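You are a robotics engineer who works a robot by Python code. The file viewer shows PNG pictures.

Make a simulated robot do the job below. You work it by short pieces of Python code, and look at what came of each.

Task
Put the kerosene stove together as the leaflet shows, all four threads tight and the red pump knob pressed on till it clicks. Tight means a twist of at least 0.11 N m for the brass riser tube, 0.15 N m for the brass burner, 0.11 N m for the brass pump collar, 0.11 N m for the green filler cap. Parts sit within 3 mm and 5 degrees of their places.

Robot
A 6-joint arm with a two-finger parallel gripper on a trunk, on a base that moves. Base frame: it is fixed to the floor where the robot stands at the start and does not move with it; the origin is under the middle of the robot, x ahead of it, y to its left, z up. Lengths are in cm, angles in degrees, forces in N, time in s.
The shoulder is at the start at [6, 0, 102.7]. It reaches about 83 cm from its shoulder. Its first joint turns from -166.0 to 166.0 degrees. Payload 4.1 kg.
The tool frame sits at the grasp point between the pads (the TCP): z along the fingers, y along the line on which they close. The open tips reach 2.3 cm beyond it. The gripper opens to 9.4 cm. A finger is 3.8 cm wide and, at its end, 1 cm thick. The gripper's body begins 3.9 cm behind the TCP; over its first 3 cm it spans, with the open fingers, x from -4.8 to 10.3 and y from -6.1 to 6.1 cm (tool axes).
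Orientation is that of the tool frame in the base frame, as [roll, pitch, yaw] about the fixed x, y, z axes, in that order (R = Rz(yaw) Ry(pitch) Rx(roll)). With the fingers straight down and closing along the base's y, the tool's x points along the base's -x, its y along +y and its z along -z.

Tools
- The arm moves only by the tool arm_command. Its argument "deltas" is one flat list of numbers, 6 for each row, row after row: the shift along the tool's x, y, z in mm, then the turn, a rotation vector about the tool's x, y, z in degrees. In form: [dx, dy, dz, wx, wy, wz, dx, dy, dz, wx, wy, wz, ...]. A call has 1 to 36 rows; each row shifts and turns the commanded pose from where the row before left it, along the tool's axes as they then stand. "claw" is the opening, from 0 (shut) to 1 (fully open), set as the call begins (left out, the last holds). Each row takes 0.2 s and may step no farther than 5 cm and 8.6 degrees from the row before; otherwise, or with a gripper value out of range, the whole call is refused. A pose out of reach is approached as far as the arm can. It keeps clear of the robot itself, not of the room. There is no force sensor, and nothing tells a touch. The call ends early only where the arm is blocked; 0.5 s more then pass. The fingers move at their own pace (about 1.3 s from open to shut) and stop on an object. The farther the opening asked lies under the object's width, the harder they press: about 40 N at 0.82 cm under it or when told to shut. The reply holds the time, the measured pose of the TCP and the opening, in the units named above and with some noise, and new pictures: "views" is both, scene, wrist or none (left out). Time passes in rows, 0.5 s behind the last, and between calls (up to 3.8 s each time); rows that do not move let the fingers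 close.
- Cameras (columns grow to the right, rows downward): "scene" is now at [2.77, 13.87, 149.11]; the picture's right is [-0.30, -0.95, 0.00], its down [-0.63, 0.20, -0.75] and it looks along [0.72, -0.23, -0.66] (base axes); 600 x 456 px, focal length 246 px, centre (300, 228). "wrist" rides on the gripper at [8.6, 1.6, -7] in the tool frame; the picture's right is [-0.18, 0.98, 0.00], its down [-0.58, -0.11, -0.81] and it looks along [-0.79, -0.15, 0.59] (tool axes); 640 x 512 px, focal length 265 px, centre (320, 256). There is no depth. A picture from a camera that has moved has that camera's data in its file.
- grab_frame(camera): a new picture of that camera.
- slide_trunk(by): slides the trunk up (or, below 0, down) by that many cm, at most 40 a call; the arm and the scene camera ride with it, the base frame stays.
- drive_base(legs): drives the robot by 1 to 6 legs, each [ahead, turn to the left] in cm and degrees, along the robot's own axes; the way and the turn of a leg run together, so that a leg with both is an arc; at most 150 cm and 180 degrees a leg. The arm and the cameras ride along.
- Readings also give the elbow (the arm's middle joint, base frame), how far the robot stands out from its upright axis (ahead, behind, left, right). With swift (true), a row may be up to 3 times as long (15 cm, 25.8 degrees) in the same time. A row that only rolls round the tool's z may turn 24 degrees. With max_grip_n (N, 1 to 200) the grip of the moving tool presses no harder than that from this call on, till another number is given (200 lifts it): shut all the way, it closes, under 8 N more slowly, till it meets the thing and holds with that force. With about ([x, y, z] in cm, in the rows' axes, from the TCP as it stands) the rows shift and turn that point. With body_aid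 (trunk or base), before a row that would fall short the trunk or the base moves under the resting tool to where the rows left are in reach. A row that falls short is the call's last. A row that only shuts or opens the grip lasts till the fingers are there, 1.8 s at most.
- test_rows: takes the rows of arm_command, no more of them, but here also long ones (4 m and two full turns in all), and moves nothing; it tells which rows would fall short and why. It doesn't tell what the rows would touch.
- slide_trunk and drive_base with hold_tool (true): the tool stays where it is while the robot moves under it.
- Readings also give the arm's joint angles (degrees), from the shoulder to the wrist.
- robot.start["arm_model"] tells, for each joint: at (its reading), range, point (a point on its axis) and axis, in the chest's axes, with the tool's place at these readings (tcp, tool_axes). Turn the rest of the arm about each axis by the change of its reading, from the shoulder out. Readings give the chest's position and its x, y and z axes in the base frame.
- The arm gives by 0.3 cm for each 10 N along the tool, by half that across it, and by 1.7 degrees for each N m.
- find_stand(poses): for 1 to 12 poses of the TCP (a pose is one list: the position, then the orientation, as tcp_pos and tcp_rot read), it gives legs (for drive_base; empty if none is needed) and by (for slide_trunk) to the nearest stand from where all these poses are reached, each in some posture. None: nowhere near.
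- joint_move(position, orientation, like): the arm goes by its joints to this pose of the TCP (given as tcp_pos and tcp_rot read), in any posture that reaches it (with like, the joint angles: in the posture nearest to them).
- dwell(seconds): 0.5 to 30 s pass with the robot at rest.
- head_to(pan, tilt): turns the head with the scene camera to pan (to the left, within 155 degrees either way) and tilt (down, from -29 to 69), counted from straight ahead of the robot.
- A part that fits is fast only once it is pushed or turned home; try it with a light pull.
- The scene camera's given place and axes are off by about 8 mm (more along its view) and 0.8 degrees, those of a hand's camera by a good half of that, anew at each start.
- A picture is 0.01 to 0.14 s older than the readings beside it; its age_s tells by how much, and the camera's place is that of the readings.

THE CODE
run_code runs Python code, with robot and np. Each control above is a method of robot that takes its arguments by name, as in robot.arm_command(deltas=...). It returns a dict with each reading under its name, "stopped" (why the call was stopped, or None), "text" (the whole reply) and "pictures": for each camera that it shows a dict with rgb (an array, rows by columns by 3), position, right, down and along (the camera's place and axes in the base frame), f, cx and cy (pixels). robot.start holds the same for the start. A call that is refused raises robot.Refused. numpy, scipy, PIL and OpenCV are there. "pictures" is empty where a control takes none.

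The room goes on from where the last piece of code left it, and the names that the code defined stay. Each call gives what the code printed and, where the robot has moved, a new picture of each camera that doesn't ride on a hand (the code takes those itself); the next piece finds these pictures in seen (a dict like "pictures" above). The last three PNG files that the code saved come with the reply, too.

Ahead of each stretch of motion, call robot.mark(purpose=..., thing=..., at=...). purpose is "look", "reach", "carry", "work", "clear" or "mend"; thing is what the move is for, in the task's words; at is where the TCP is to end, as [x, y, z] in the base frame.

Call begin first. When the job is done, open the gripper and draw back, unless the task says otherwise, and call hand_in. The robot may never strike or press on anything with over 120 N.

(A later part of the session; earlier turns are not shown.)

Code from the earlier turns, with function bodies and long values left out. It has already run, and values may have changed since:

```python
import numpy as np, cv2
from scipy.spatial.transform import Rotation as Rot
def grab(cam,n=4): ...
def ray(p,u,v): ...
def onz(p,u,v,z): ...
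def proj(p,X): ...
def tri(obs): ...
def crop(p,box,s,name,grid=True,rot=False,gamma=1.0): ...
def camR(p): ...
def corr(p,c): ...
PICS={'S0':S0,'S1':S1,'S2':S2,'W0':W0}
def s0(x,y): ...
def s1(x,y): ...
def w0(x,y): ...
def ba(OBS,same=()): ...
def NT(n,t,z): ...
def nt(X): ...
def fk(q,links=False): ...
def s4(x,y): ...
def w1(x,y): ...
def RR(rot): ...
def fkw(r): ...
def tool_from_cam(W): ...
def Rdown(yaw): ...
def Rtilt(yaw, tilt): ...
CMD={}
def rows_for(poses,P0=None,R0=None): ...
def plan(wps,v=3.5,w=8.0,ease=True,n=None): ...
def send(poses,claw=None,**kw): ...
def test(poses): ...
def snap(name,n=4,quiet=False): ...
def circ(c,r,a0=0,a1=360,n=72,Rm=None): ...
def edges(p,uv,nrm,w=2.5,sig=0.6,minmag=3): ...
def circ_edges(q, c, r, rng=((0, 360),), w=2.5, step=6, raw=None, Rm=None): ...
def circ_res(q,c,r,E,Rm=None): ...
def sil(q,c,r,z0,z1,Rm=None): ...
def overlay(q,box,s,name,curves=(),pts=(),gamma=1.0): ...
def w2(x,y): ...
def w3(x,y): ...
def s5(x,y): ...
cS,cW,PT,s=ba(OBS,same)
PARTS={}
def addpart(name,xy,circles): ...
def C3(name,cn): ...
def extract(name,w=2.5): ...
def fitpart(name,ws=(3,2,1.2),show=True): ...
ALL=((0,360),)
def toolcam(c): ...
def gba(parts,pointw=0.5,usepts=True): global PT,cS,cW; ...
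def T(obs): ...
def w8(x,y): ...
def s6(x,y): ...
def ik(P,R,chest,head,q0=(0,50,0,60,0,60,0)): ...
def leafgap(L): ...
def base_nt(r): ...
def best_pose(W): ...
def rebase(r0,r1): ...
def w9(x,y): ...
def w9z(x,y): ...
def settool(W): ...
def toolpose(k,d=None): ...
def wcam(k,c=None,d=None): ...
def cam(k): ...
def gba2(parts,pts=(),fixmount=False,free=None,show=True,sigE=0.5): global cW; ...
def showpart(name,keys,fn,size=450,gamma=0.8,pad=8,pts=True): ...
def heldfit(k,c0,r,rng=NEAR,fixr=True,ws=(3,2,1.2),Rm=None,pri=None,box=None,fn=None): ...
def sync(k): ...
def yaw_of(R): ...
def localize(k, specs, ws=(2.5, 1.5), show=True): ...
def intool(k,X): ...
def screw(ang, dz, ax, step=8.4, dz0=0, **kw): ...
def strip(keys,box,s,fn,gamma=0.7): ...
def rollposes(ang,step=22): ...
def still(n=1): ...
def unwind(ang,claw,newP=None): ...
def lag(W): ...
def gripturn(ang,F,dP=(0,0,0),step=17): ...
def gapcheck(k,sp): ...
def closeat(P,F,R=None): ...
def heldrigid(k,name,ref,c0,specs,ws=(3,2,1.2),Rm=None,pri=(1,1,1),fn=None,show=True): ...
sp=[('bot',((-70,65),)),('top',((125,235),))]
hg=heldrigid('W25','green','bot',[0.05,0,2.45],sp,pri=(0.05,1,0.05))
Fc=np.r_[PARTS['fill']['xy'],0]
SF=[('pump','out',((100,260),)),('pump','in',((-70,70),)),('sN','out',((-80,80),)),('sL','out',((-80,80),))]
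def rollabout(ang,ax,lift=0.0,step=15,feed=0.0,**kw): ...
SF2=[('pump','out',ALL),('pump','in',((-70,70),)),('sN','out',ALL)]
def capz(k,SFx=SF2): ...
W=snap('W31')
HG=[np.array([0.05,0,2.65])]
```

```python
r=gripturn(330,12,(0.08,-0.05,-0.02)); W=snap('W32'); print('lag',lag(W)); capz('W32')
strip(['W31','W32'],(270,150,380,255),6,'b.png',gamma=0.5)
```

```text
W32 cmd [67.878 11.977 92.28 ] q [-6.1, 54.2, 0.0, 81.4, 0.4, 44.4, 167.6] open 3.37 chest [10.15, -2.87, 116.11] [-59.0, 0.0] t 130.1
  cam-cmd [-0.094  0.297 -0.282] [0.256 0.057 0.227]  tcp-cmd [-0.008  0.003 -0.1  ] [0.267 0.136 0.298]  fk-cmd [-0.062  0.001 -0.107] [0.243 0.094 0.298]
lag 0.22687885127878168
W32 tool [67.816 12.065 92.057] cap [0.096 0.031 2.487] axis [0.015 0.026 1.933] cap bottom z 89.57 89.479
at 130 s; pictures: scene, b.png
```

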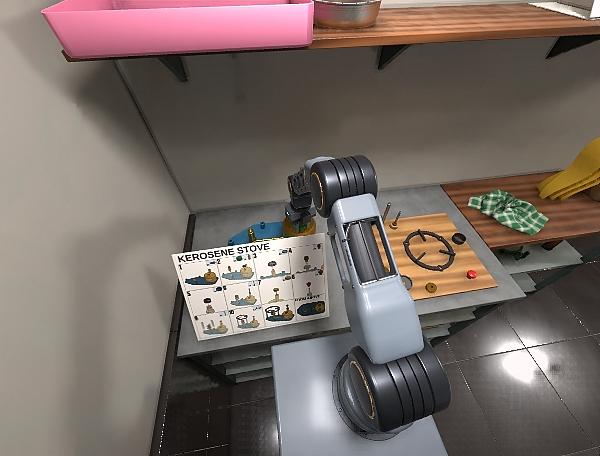

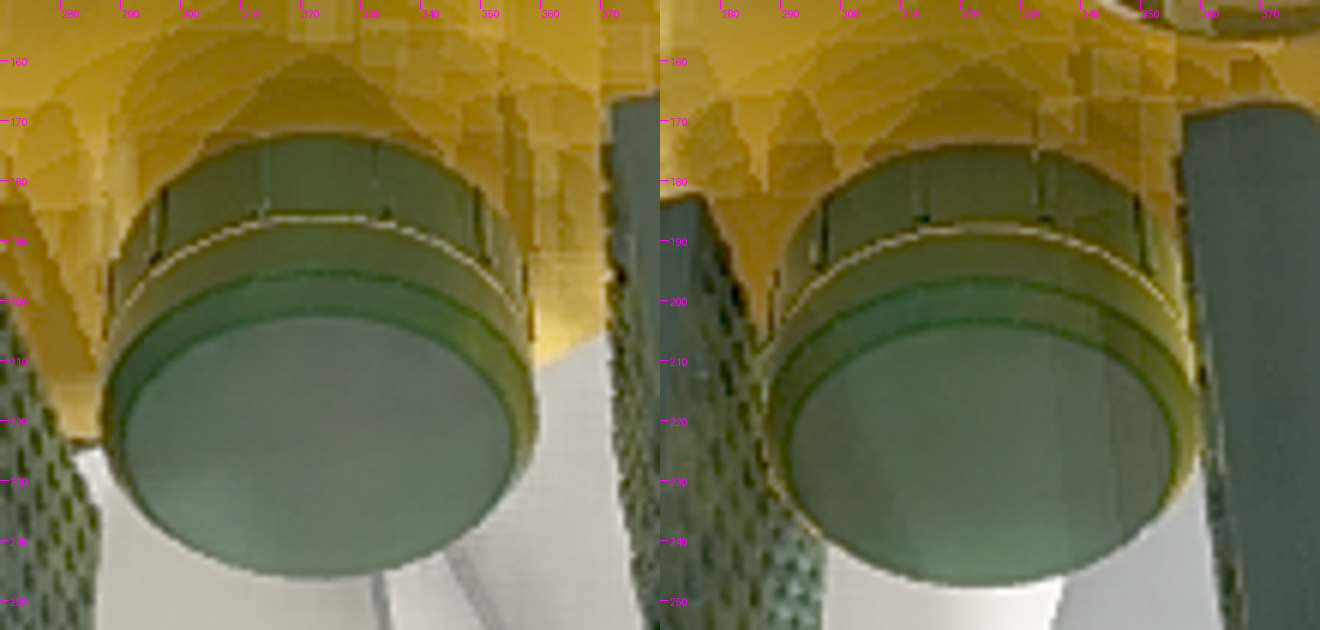

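```python
r=unwind(330,0.49); W=snap('W33'); print('lag',lag(W)); capz('W33',SF)
r=gripturn(45,12,step=11); W=snap('W34'); print('lag',lag(W))
strip(['W31','W33','W34'],(278,160,368,255),5,'b.png',gamma=0.5)
```

```text
W33 cmd [67.878 11.977 92.28 ] q [-6.1, 53.8, 0.0, 81.7, 0.5, 44.5, -162.5] open 4.63 chest [10.13, -2.9, 116.12] [-59.0, 0.0] t 134.2
  cam-cmd [-0.233  0.297 -0.082] [0.361 0.029 0.194]  tcp-cmd [-0.058  0.053 -0.12 ] [0.205 0.089 0.298]  fk-cmd [-0.151 -0.019  0.159] [0.329 0.098 0.327]
lag 0.1940331075761308
W33 tool [67.712 12.113 92.22 ] cap [0.176 0.007 2.724] axis [0.132 0.061 2.095] cap bottom z 89.496 89.445
W34 cmd [67.878 11.977 92.28 ] q [-6.1, 53.8, 0.0, 81.8, 0.4, 44.3, -117.4] open 3.31 chest [10.12, -2.88, 116.12] [-59.0, 0.0] t 137.3
  cam-cmd [-0.142  0.264 -0.108] [ 0.27  -0.172  0.222]  tcp-cmd [-0.028  0.093 -0.04 ] [ 0.349 -0.089  0.297]  fk-cmd [-0.16  -0.032  0.112] [ 0.275 -0.02   0.292]
lag 0.2215978948967406
at 137 s; pictures: scene, b.png
```

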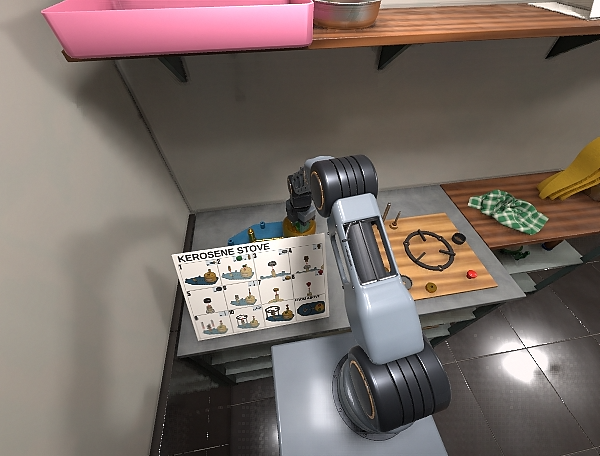

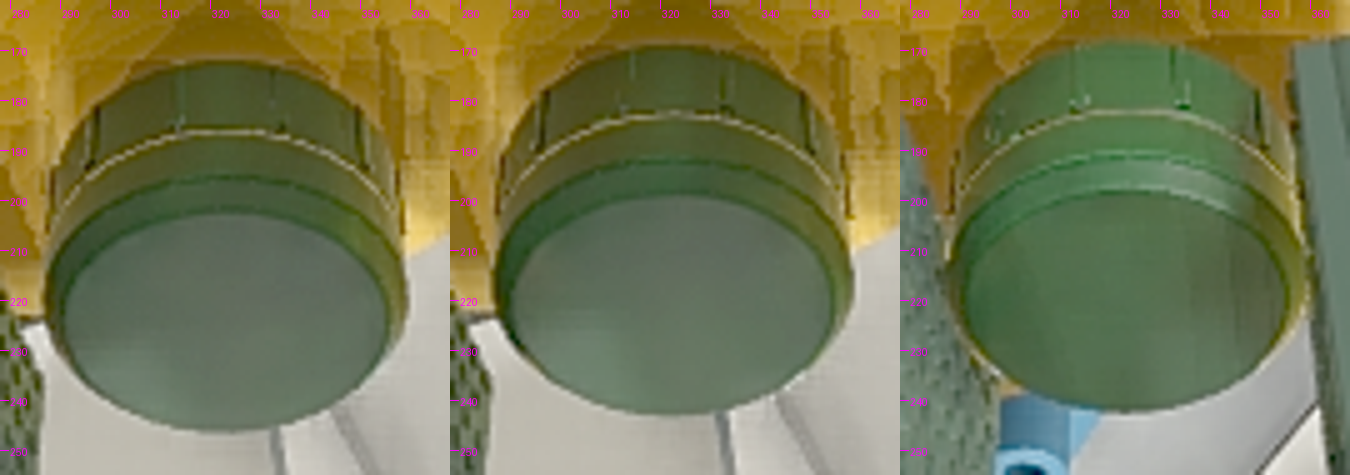

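```python
r=send(rollposes(285,17)); W=snap('W35'); print('lag',lag(W)); capz('W35')
strip(['W32','W34','W35'],(278,160,368,255),5,'b.png',gamma=0.5)
```

```text
W35 cmd [67.878 11.977 92.28 ] q [-6.2, 53.9, 0.0, 81.8, 0.0, 44.1, 167.9] open 3.34 chest [10.13, -2.88, 116.11] [-59.0, 0.0] t 141.2
  cam-cmd [-0.238  0.167 -0.126] [ 0.04  -0.232  0.456]  tcp-cmd [ 0.052  0.033 -0.17 ] [ 0.047 -0.313  0.398]  fk-cmd [-0.137 -0.005  0.003] [ 0.027 -0.179  0.395]
lag 0.45628709092607317
W35 tool [67.798 12.06  92.174] cap [0.145 0.021 2.782] axis [0.027 0.019 2.05 ] cap bottom z 89.393 89.257
at 141 s; pictures: scene, b.png
```

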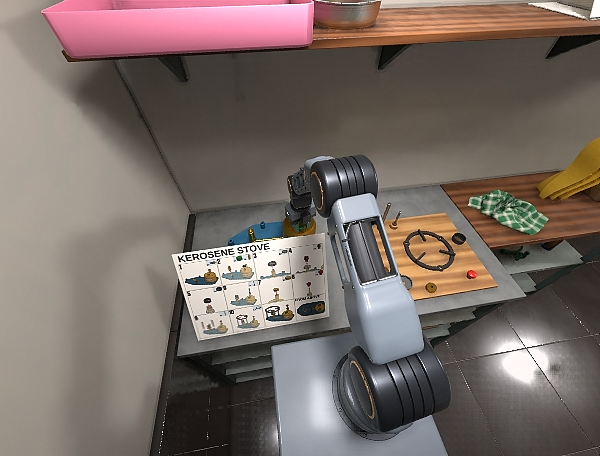

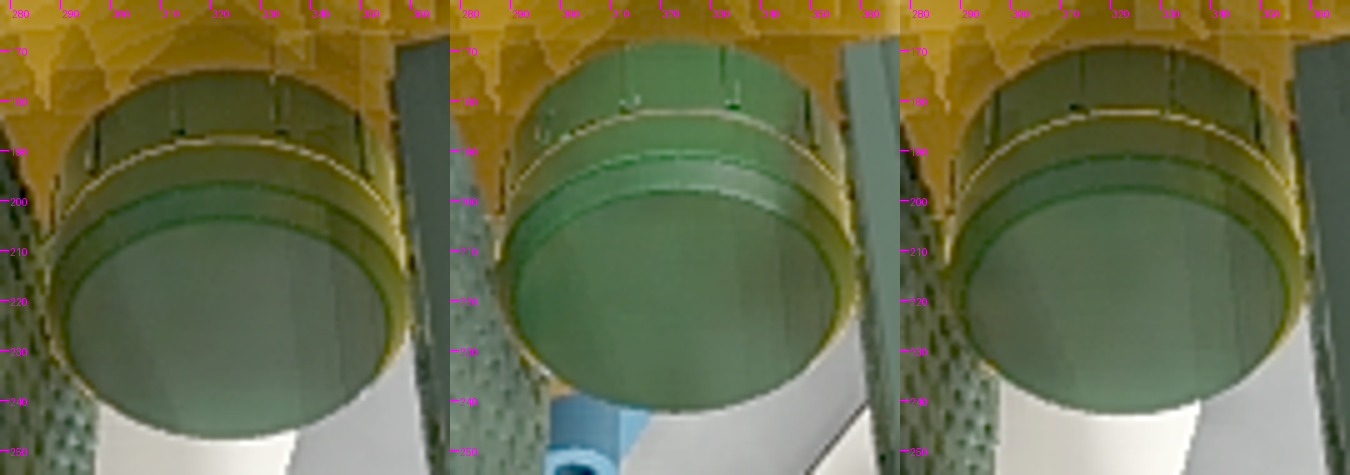

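```python
r=unwind(300,0.49,CMD['P']+[0.05,-0.02,-0.3])
r=gripturn(135,12,step=15); W=snap('W36'); print('lag',lag(W))
strip(['W35','W36'],(278,160,368,255),6,'b.png',gamma=0.5)
```

```text
W36 cmd [67.928 11.957 91.98 ] q [-6.1, 54.4, 0.0, 81.3, 0.3, 44.5, 2.5] open 3.34 chest [10.09, -2.88, 116.12] [-59.0, 0.0] t 149.1
  cam-cmd [-0.151  0.211 -0.125] [0.223 0.299 0.411]  tcp-cmd [-0.038  0.063  0.   ] [0.154 0.237 0.398]  fk-cmd [-0.199  0.     0.097] [0.13  0.235 0.486]
lag 0.4105735774731522
at 149 s; pictures: scene, b.png
```

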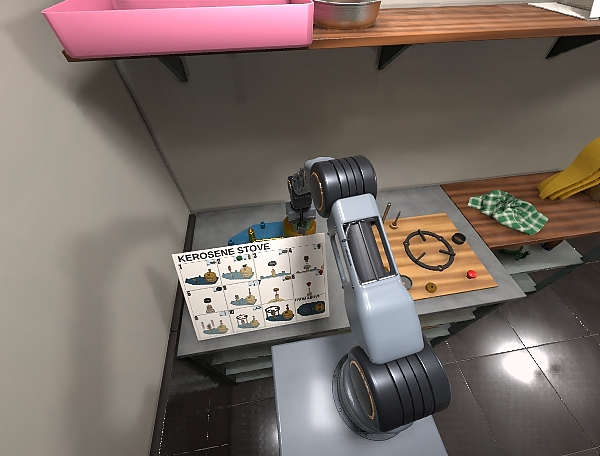

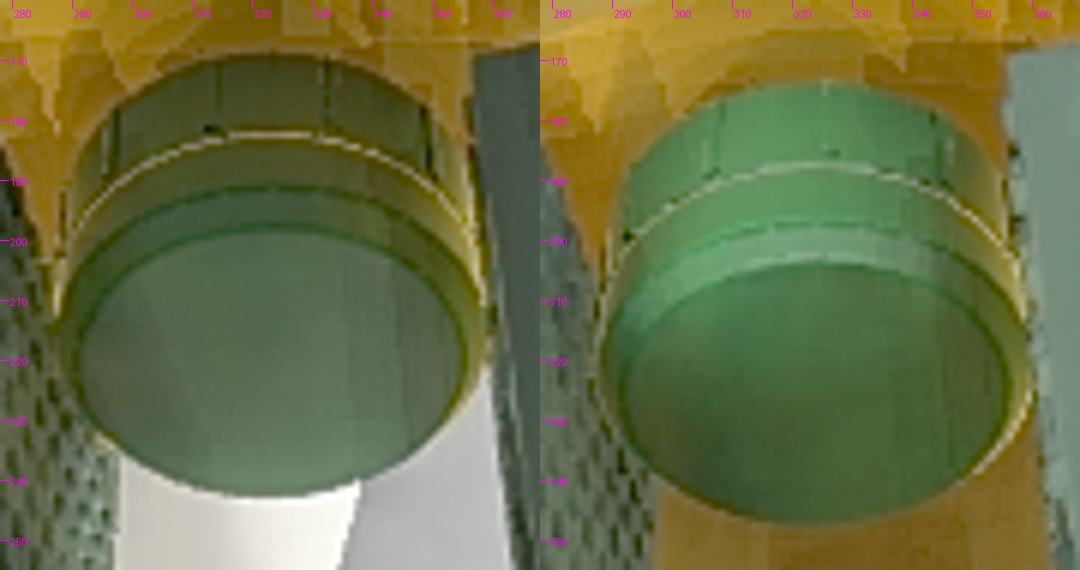

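```python
r=gripturn(18,17,step=6); W=snap('W37'); print('lag',lag(W))
strip(['W36','W37'],(278,160,368,255),6,'b.png',gamma=0.5)
```

```text
W37 cmd [67.928 11.957 91.98 ] q [-6.1, 54.3, 0.0, 81.5, 0.3, 44.0, 20.4] open 3.31 chest [10.11, -2.88, 116.12] [-59.0, 0.0] t 150.5
  cam-cmd [-0.003  0.167 -0.054] [ 0.328 -0.141  0.376]  tcp-cmd [-0.098  0.043 -0.08 ] [ 0.189 -0.12   0.498]  fk-cmd [-0.124 -0.009  0.088] [ 0.232 -0.14   0.562]
lag 0.3764544456283587
at 151 s; pictures: scene, b.png
```

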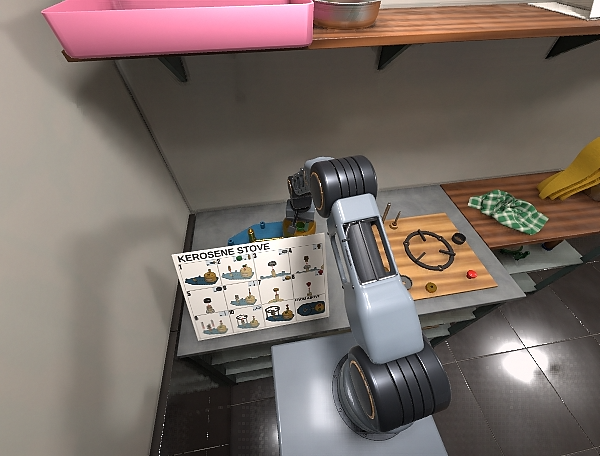

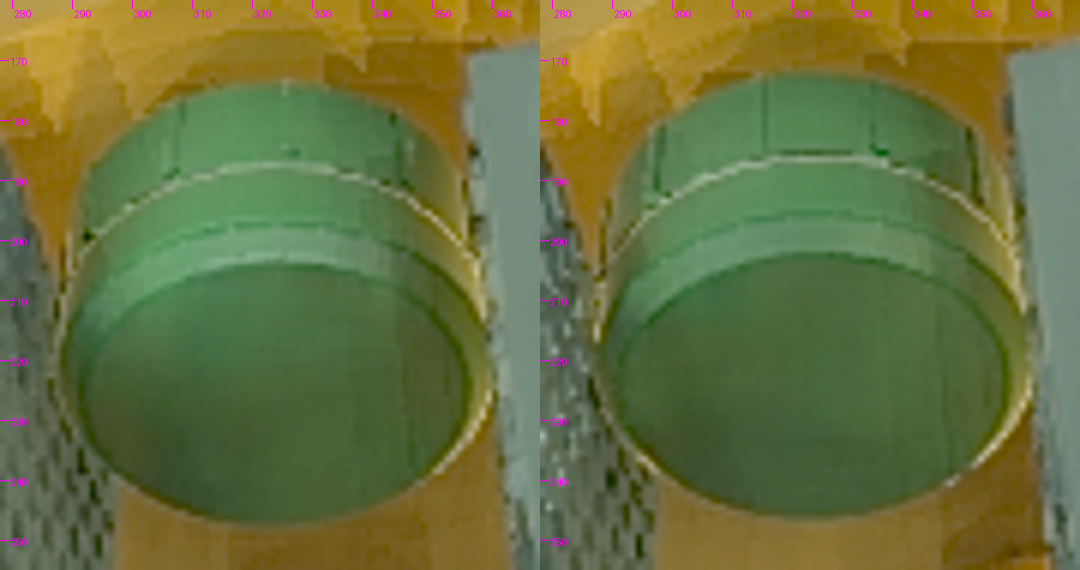

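```python
robot.mark(purpose='clear',thing='green filler cap',at=[67.9,12,99])
r=send(still(),claw=0.49,max_grip_n=30); W=snap('W38',quiet=True); print('free lag',lag(W))
CMD['P']=CMD['P']+[-0.1,0.08,-0.04]; CMD['R']=Rot.from_rotvec(np.radians([0.22,-0.03,0.2])).as_matrix()@CMD['R']
D=PT['dish'].copy(); print(D)
for X in (D,PT['burner'],PT['collar']): print(ik(np.r_[X[:2],82],Rdown(250),np.array([10.12,-2.9,116.1]),8.9)[0].round(1))
robot.mark(purpose='reach',thing='grey spirit cup',at=[D[0],D[1],82])
ps=plan([(CMD['P']+[0,0,5],Rdown(178)),(NT(68,-6,101),Rdown(205)),(NT(57,-23,99),Rdown(235)),(np.r_[D[:2],89.5],Rdown(255))],v=4.2); test(ps)
r=send(ps[:3]); r=send(ps[3:],claw=0.8); W=snap('W39')
crop(W,(0,0,640,330),2,'a.png')
```

```text
free lag 0.42662037716527357
[ 49.976 -24.625  79.41 ]
[  42.6   55.2    0.   108.2    0.    16.6 -103.7]
[ 31.3  54.2   0.  111.4  -0.   14.4 -92.4]
[  53.6   58.3    0.    99.1    0.    22.6 -114.6]
every row is in reach
W39 cmd [ 49.976 -24.625  89.5  ] q [42.8, 42.8, 0.0, 113.1, 0.4, 24.2, -109.3] open 7.51 chest [10.12, -2.92, 116.12] [-59.0, 0.0] t 155.5
  cam-cmd [ 0.032  0.04  -0.039] [ 0.254  0.058 -0.071]  tcp-cmd [ 0.074 -0.015  0.03 ] [ 0.219  0.045 -0.1  ]  fk-cmd [ 0.028 -0.144  0.09 ] [ 0.2   -0.004  0.022]
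at 156 s; pictures: scene, a.png
```

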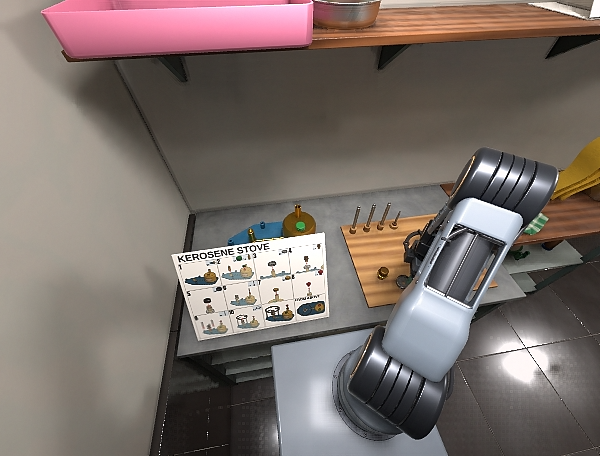

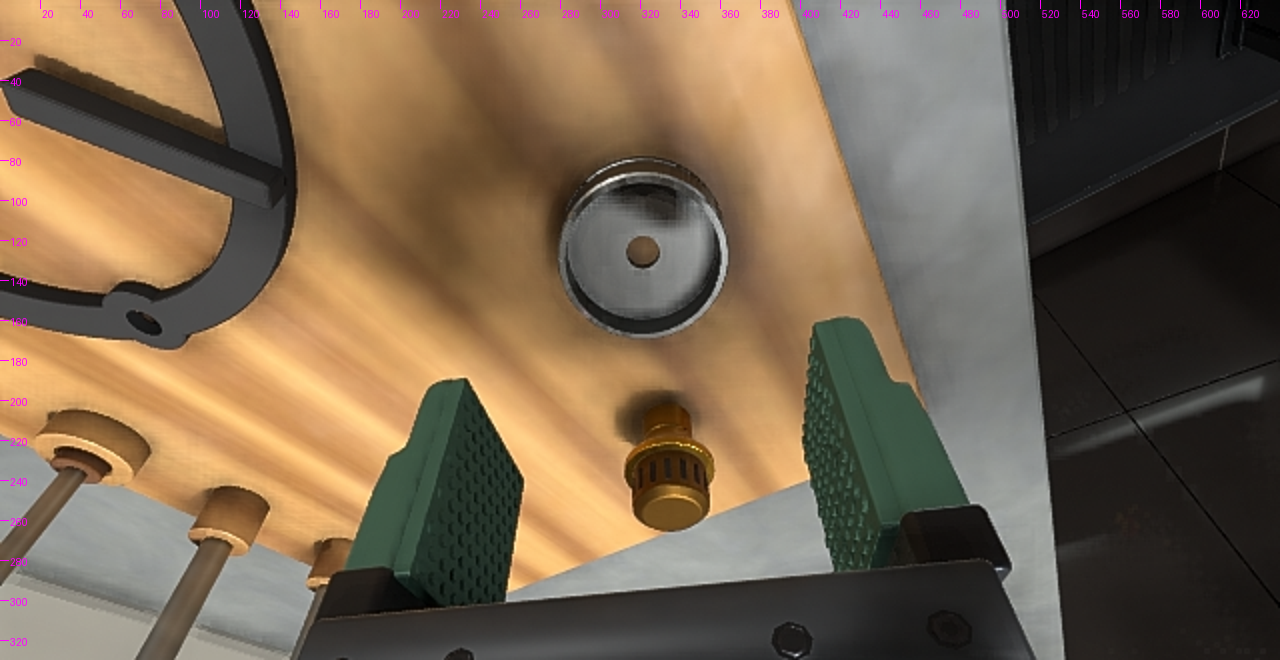

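```python
ZB=79.31
addpart('dish',D,{'top':[80.25,2.8],'bot':[ZB,2.8],'hole':[79.5,0.56]})
PARTS['dish']['spec']=[(k,'top',((90,270),)) for k in('W0','W2','W39')]+[(k,'bot',((-70,70),)) for k in('W0','W2','W39')]+[(k,'hole',((-80,80),)) for k in('W2','W39')]
fitpart('dish',ws=(3,2,1.2))
bt=T([w2(1296,368),('W39',335.5,254.5),w0(1140,502)])
addpart('burner',bt,{'top':[bt[2]-0.1,1.62],'flange':[81.9,2.1],'bot':[ZB,1.2]})
showpart(['dish','burner'],[['W0','W2','W39'],['W0','W2','W39']],'a.png',size=500)
```

```text
dish [ 50.025 -24.636] {'top': [80.448, 2.485], 'bot': [79.19, 2.687], 'hole': [79.527, 0.539]} med px 0.153
[ 52.292 -17.306  84.514] [ 48.94  -25.273  84.514] [array([-0.5,  0.2]), array([ 0.6, -0. ]), array([0.1, 0.1])]
at 156 s; pictures: a.png
```

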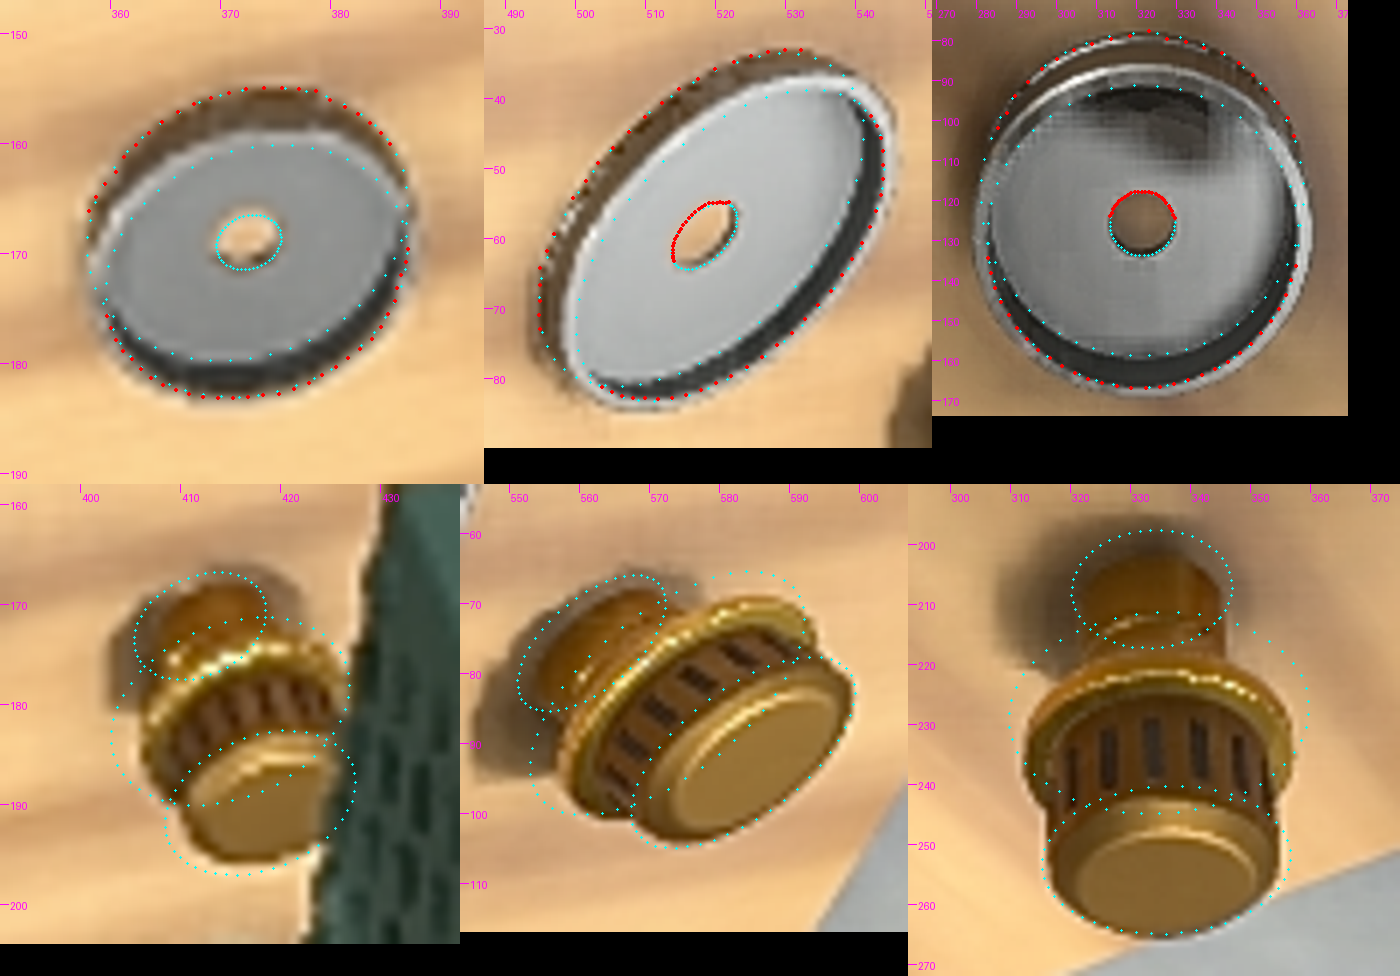

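```python
Dc=np.r_[PARTS['dish']['xy'],0]; P,R=toolpose('W39'); CMD['P']=CMD['P']+0.5*(P-CMD['P'])
r=send(plan([(Dc+[0,0,82.0],None)],v=2.2)); W=snap('W40')
SD=[('dish','top',((100,260),)),('dish','bot',((-70,70),)),('dish','hole',((-80,80),))]
localize('W40',SD); print(intool('W40',C3('dish','hole')[0])); showpart('dish',['W40'],'a.png',size=700,pad=30)
```

```text
W40 cmd [ 50.025 -24.636  82.   ] q [42.8, 55.3, 0.0, 107.8, 0.4, 17.0, -109.1] open 7.51 chest [10.11, -2.92, 116.12] [-59.0, 0.0] t 157.2
  cam-cmd [ 0.023  0.057 -0.215] [ 0.158  0.106 -0.112]  tcp-cmd [ 0.025 -0.144 -0.06 ] [ 0.219  0.045 -0.1  ]  fk-cmd [ 0.007 -0.177  0.036] [ 0.155  0.022 -0.195]
W40 d [ 0.002  0.005  0.    -0.055  0.004 -0.001] med px 0.3 tool [ 49.988 -24.721  81.919] tool-cmd [-0.037 -0.084 -0.081] [ 0.172  0.082 -0.126]
[-0.085 -0.019  2.392]
at 157 s; pictures: scene, a.png
```

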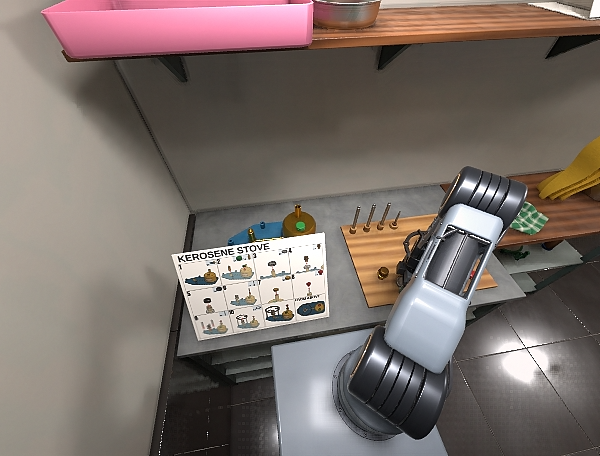

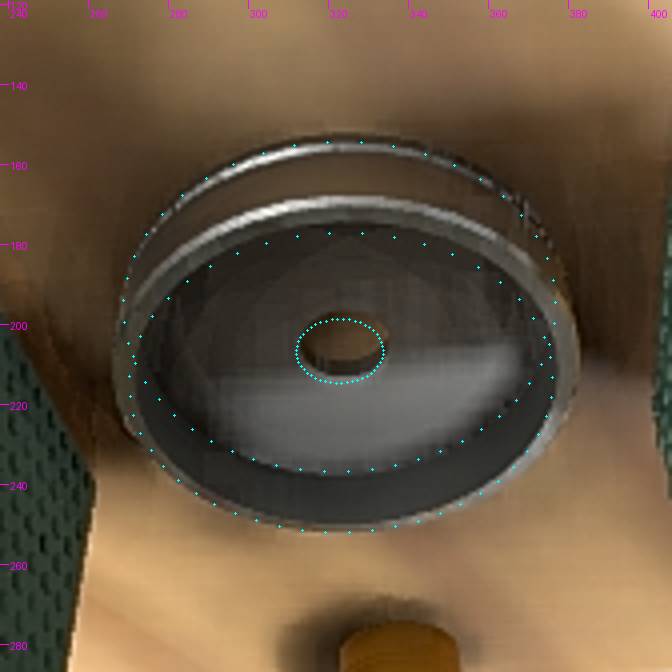

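```python
r=closeat(CMD['P']+[0.02,0.06,-0.08],20); W=snap('W41')
addpart('dish',Dc,{'top':[80.25,2.68],'hole':[79.52,0.55],'bot':[ZB,2.66]})
PARTS['dish']['spec']=[('W39','top',((100,260),)),('W40','top',((100,260),)),('W39','hole',((-70,70),(120,240))),('W40','hole',((-70,70),(120,240))),('W2','hole',((-80,80),)),('W2','top',((100,260),)),('W40','bot',((-60,60),)),('W39','bot',((-60,60),))]
PICS['W40']['d']=np.zeros(6)
fitpart('dish',ws=(2,1.2)); gba2(['dish'],fixmount=True,show=False); extract('dish',1.0); gba2(['dish'],fixmount=True)
showpart('dish',['W39','W40'],'a.png',size=700)
spd=[('top',((125,235),)),('hole',((-70,70),(120,240))),('bot',((-55,55),))]
heldrigid('W40','dish','hole',intool('W40',C3('dish','hole')[0]),spd,ws=(1.5,1)); print(intool('W40',C3('dish','hole')[0]))
hd=heldrigid('W41','dish','hole',[0,0,2.3],spd,ws=(2.5,1.5,1),fn='b.png'); print(intool('W41',C3('dish','hole')[0]))
```

```text
W41 cmd [ 50.045 -24.576  81.92 ] q [42.8, 55.3, 0.0, 107.8, 0.3, 17.1, -109.6] open 5.39 chest [10.11, -2.92, 116.12] [-59.0, 0.0] t 159.7
  cam-cmd [ 0.098 -0.041 -0.134] [0.177 0.13  0.336]  tcp-cmd [ 0.015 -0.204 -0.02 ] [0.219 0.046 0.4  ]  fk-cmd [-0.044 -0.227  0.116] [0.188 0.12  0.4  ]
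dish [ 50.085 -24.491] {'top': [80.185, 2.52], 'hole': [79.25, 0.56], 'bot': [79.325, 2.809]} med px 0.122
cW [ 0.027  0.189  0.112 -0.232  0.115 -0.458] sd [0.001 0.001 0.001 0.001 0.001 0.001] cam in tool [ 8.959  1.477 -7.343] finger [1.87  2.315 0.076] rms 0.262
{'W2': [-0.01, -0.01, -0.01, 0.04, -0.03, 0.0], 'W39': [-0.0, 0.0, 0.0, -0.04, -0.01, -0.03], 'W40': [0.0, 0.0, -0.0, 0.0, 0.04, 0.03]}
dish [ 49.996 -24.637] {'top': [80.393, 2.49], 'hole': [79.497, 0.55], 'bot': [79.541, 2.721]}
W40 dish in tool [-0.029  0.056  2.457] sd [0.012 0.005 0.014] med 0.012
[-0.022  0.054  2.45 ]
W41 dish in tool [-0.017  0.018  2.404] sd [0.013 0.006 0.015] med 0.099
[-0.069  0.088  2.41 ]
at 160 s; pictures: scene, a.png, b.png
```

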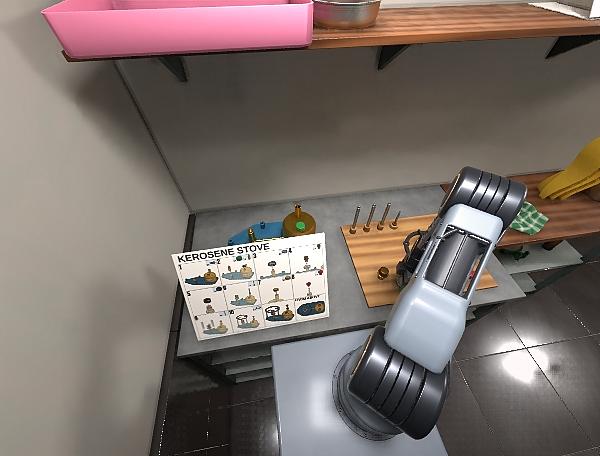

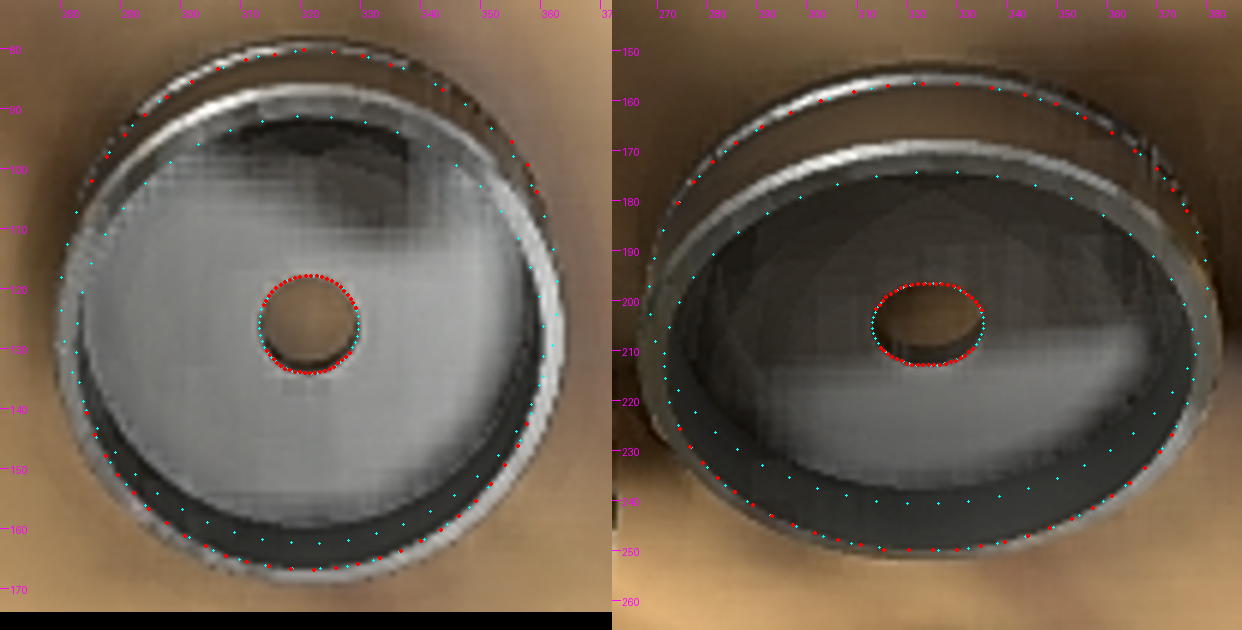

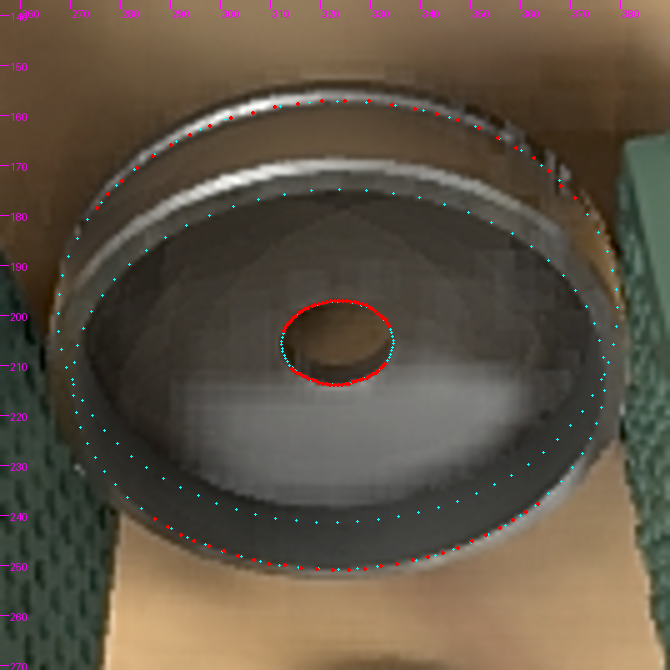

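```python
B=np.r_[PARTS['boss']['xy'],0]
robot.mark(purpose='carry',thing='grey spirit cup',at=list(B+[0,0,89.1]))
ps=plan([(Dc+[0,0,89],None),(NT(58,-21,99),Rdown(252)),(NT(69,-3,101.5),Rdown(248)),(NT(72.3,15,99.5),Rdown(244)),(B+[0,0,95.5],Rdown(240))],v=4.2); test(ps)
r=send(ps); W=snap('W42')
addpart('rs',B,{'stud':[88.02,0.385],'sh':[86.5,1.2]})
showpart('rs',['W22','W27','W42'],'b.png'); crop(W,(0,0,640,330),2,'a.png')
```

```text
every row is in reach
W42 cmd [68.537 31.044 95.5  ] q [-23.2, 66.9, 0.0, 49.5, 0.3, 63.7, -28.3] open 5.39 chest [10.11, -2.89, 116.12] [-59.0, 0.0] t 164.1
  cam-cmd [-0.076  0.018 -0.097] [0.215 0.224 0.266]  tcp-cmd [-0.037 -0.074 -0.02 ] [0.063 0.31  0.3  ]  fk-cmd [-0.109 -0.078  0.098] [0.159 0.229 0.251]
at 164 s; pictures: scene, b.png, a.png
```

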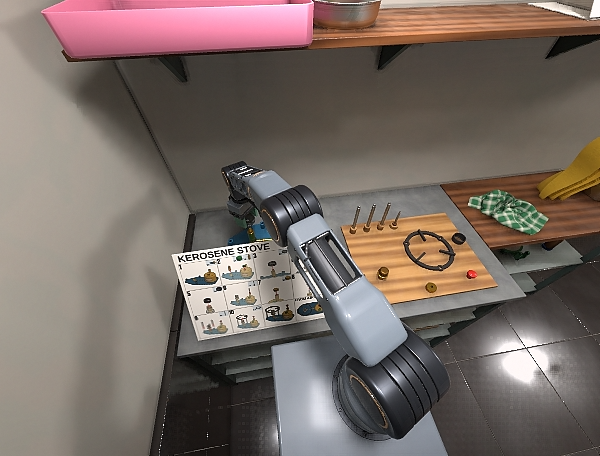

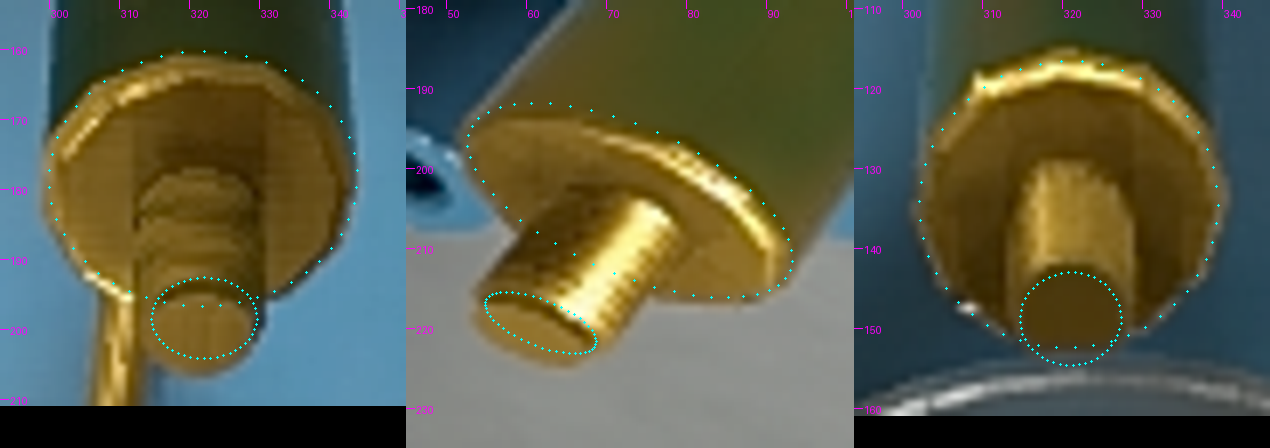

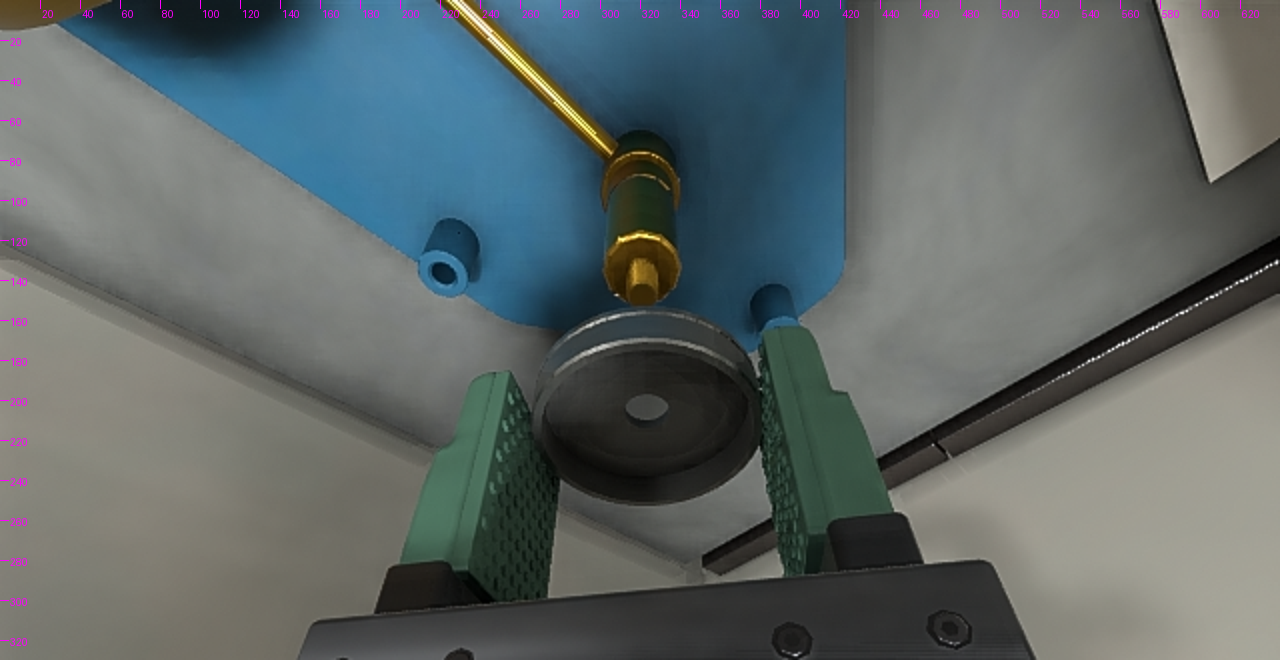

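```python
addpart('bossb',B,{'base':[79.55,1.48]}); PARTS['bossb']['spec']=[(k,'base',((-70,70),)) for k in('W12','W15','W20','W21','W16','W19')]
fitpart('bossb',ws=(4,2,1.2))
SR=[('boss','top',((-75,75),)),('sF','out',ALL),('bossb','base',((-30,70),))]
localize('W42',SR); localize('W22',[('sF','out',ALL),('sN','out',ALL),('bossb','base',((-70,70),))])
addpart('rs',B,{'stud':[88.12,0.39]}); PARTS['rs']['spec']=[('W22','stud',((110,250),)),('W27','stud',((110,250),)),('W29','stud',((110,250),)),('W42','stud',((-70,70),))]
fitpart('rs',ws=(1.5,1.0)); showpart('rs',['W22','W27','W29','W42'],'b.png',size=350)
hd=heldrigid('W42','dish','hole',hd,spd,ws=(1.5,1))
```

```text
bossb [68.523 31.038] {'base': [79.387, 1.497]} med px 0.189
W42 d [ 0.005  0.     0.008  0.047  0.072 -0.022] med px 0.2 tool [68.51  31.072 95.472] tool-cmd [-0.026  0.028 -0.028] [0.178 0.243 0.278]
W22 d [-0.001 -0.    -0.008  0.024 -0.008 -0.075] med px 0.21 tool [68.568 31.155 90.998] tool-cmd [ 0.097  0.171 -0.252] [0.1   0.074 0.016]
rs [68.508 31.054] {'stud': [88.122, 0.425]} med px 0.089
W42 dish in tool [-0.021  0.013  2.41 ] sd [0.014 0.006 0.017] med 0.12
at 164 s; pictures: b.png
```

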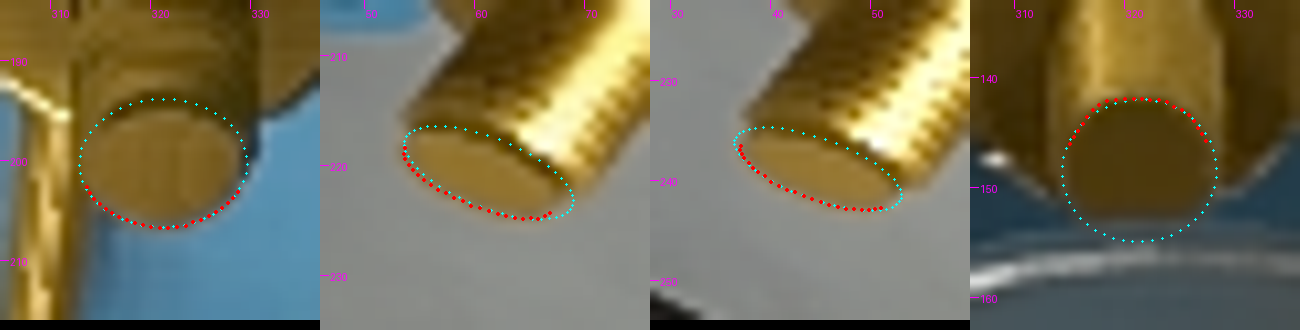

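```python
Bc=np.array([68.525,31.045,0]); sync('W42'); Rg=Rdown(yaw_of(CMD['R']))
r=send(plan([(Bc+[0,0,88.14+0.2+0.2]-Rg@hd,Rg)],v=1.6)); W=snap('W43')
SR=[('boss','top',((-70,70),)),('sF','out',ALL),('bossb','base',((-30,70),))]
localize('W43',SR); print(intool('W43',Bc+[0,0,88.14]),hd)
overlay(cam('W43'),(250,90,400,260),6,'a.png',[circ(Bc+[0,0,88.14],0.4),circ(*C3('boss','top')),circ(*C3('bossb','base'))],gamma=0.7)
```

```text
W43 cmd [68.526 31.021 90.95 ] q [-23.2, 71.6, 0.0, 48.5, 0.0, 59.6, -28.2] open 5.39 chest [10.12, -2.9, 116.12] [-59.0, 0.0] t 165.4
  cam-cmd [-0.042  0.1   -0.057] [ 0.068 -0.259 -0.054]  tcp-cmd [ 0.024 -0.201  0.1  ] [-0.012 -0.223  0.022]  fk-cmd [-0.107 -0.174  0.116] [ 0.142 -0.246  0.006]
W43 d [ 0.002  0.01   0.009  0.006  0.075 -0.071] med px 0.19 tool [68.49  31.004 90.933] tool-cmd [-0.036 -0.016 -0.018] [ 0.069 -0.239 -0.018]
[-0.044 -0.002  2.793] [-0.021  0.013  2.41 ]
at 165 s; pictures: scene, a.png
```

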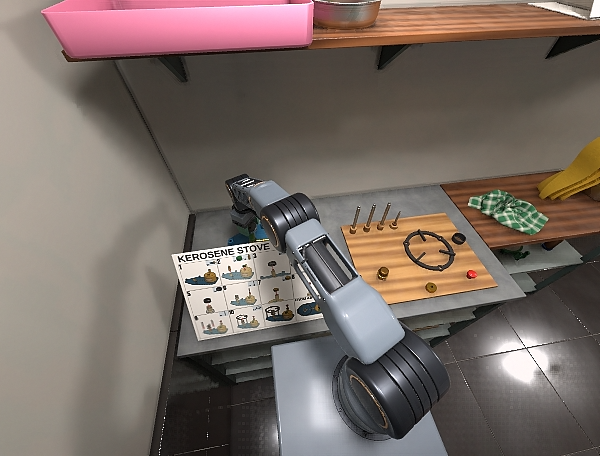

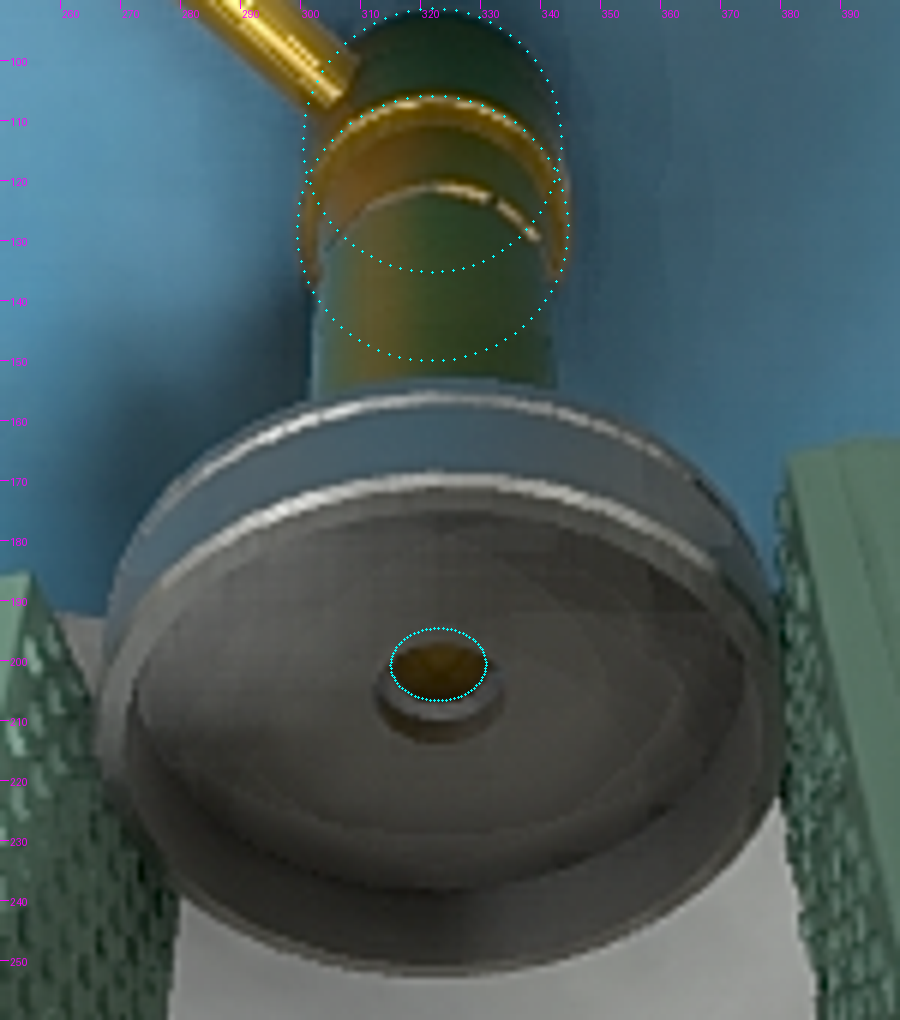

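```python
r=send(plan([(CMD['P']+[0.02,0.02,-0.7],None)],n=3,ease=False)); W=snap('W44')
localize('W44',SR); h=heldrigid('W44','dish','hole',hd,spd,ws=(1.5,1))
dz=toolpose('W44')[0][2]-CMD['P'][2]
if dz<0.2 and abs(h[2]-hd[2])<0.1:
    r=send(plan([(CMD['P']+[0,0,-1.12],None)],n=4,ease=False)); W=snap('W45'); localize('W45',SR); h=heldrigid('W45','dish','hole',hd,spd,ws=(1.5,1))
    print('dish bottom z',toolpose('W45')[0][2]-h[2]-0.2)
crop(W,(250,90,400,260),6,'a.png',gamma=0.7)
```

```text
W44 cmd [68.546 31.041 90.25 ] q [-23.2, 72.4, 0.0, 48.1, 0.0, 59.2, -28.2] open 5.39 chest [10.12, -2.9, 116.12] [-59.0, 0.0] t 166.3
  cam-cmd [-0.141  0.022 -0.004] [ 0.107 -0.334  0.018]  tcp-cmd [-0.146 -0.101  0.1  ] [-0.012 -0.223  0.022]  fk-cmd [-0.133 -0.197  0.173] [ 0.148 -0.249  0.006]
W44 d [ 0.002  0.006  0.004  0.078  0.068 -0.048] med px 0.18 tool [68.484 31.016 90.291] tool-cmd [-0.062 -0.024  0.041] [ 0.093 -0.289  0.02 ]
W44 dish in tool [-0.014  0.018  2.396] sd [0.014 0.006 0.017] med 0.096
W45 cmd [68.546 31.041 89.13 ] q [-23.1, 73.9, 0.0, 46.8, 0.0, 59.0, -28.3] open 5.39 chest [10.09, -2.92, 116.12] [-59.0, 0.0] t 167.3
  cam-cmd [0.069 0.142 0.158] [ 0.218 -0.229  0.08 ]  tcp-cmd [-0.016 -0.101  0.26 ] [ 0.075 -0.273  0.022]  fk-cmd [-0.018 -0.254  0.397] [ 0.154 -0.263  0.006]
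W45 d [-0.004  0.005  0.003  0.045 -0.    -0.038] med px 0.15 tool [68.603 30.969 89.364] tool-cmd [ 0.056 -0.071  0.233] [ 0.172 -0.239  0.057]
W45 dish in tool [-0.008  0.015  2.38 ] sd [0.015 0.007 0.019] med 0.182
dish bottom z 86.78414007495246
at 167 s; pictures: scene, a.png
```

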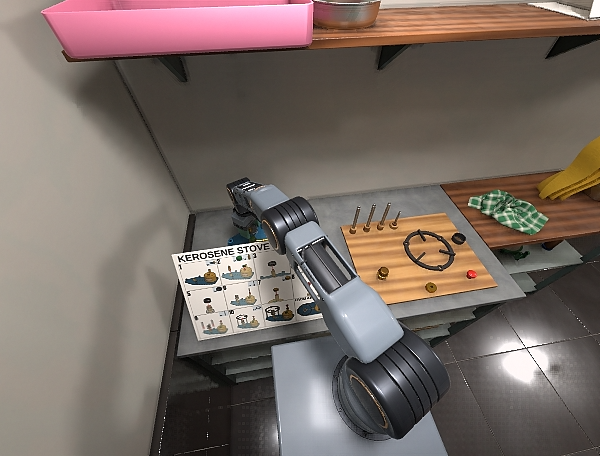

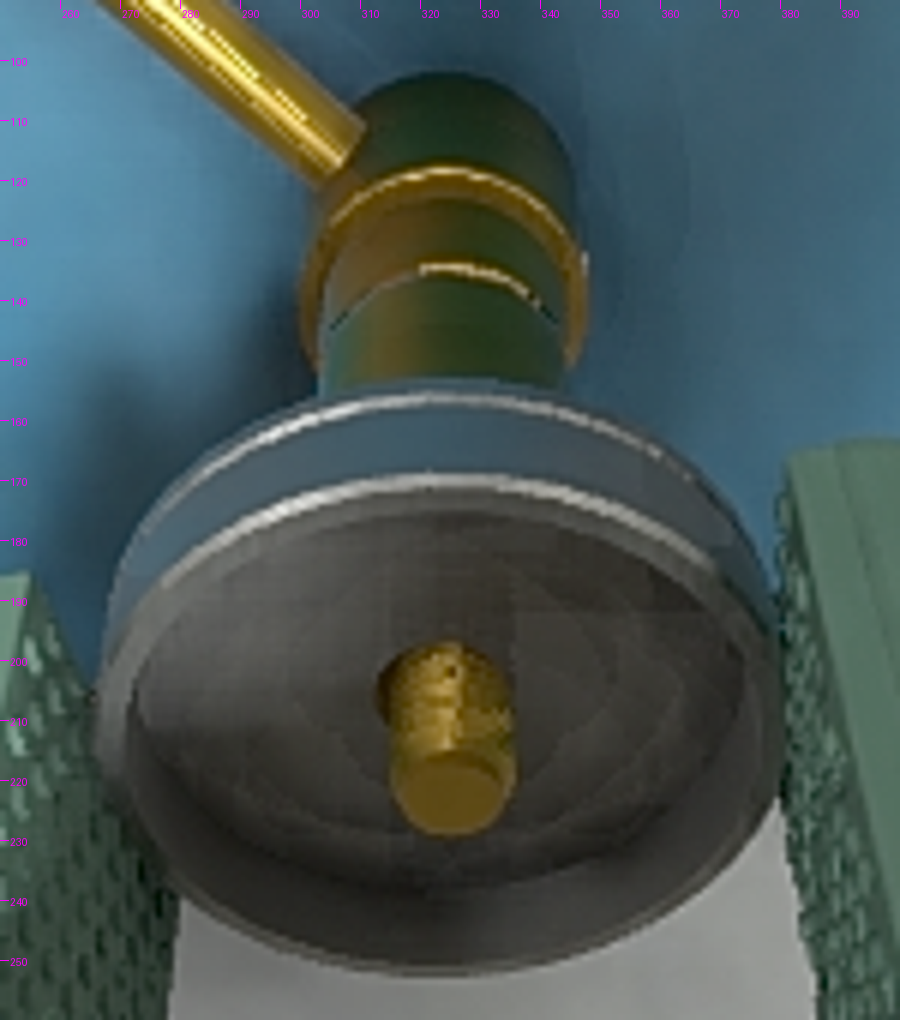

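```python
robot.mark(purpose='clear',thing='grey spirit cup',at=list(Bc+[0,0,95]))
r=send(still(),claw=0.75); W=snap('W46',quiet=True); localize('W46',SR)
h=heldrigid('W46','dish','hole',intool('W46',Bc+[0,0,86.95]),spd,ws=(3,1.5,1),fn='a.png'); P,R=toolpose('W46'); print('dish hole top',P+R@h)
addpart('burner',bt,{'top':[84.4,1.42],'flange':[82.2,1.85],'bot':[ZB,1.15]})
PARTS['burner']['spec']=[(k,'top',((120,240),)) for k in('W0','W2','W39','W40')]+[(k,'bot',((-70,70),)) for k in('W0','W2','W39','W40')]+[(k,'flange',((50,110),(250,310))) for k in('W2','W39')]
fitpart('burner',ws=(3,2,1.2)); showpart('burner',['W0','W2','W39'],'b.png',size=500)
```

```text
W46 d [ 0.003  0.001  0.018  0.032  0.121 -0.018] med px 0.21 tool [68.577 31.007 89.167] tool-cmd [ 0.031 -0.034  0.037] [-0.341 -0.173  0.086]
W46 dish in tool [0.198 0.044 1.858] sd [0.016 0.009 0.017] med 0.267
dish hole top [68.446 30.845 87.31 ]
burner [ 52.353 -17.095] {'top': [84.472, 1.366], 'flange': [82.275, 1.906], 'bot': [78.848, 1.126]} med px 0.182
at 168 s; pictures: scene, a.png, b.png
```

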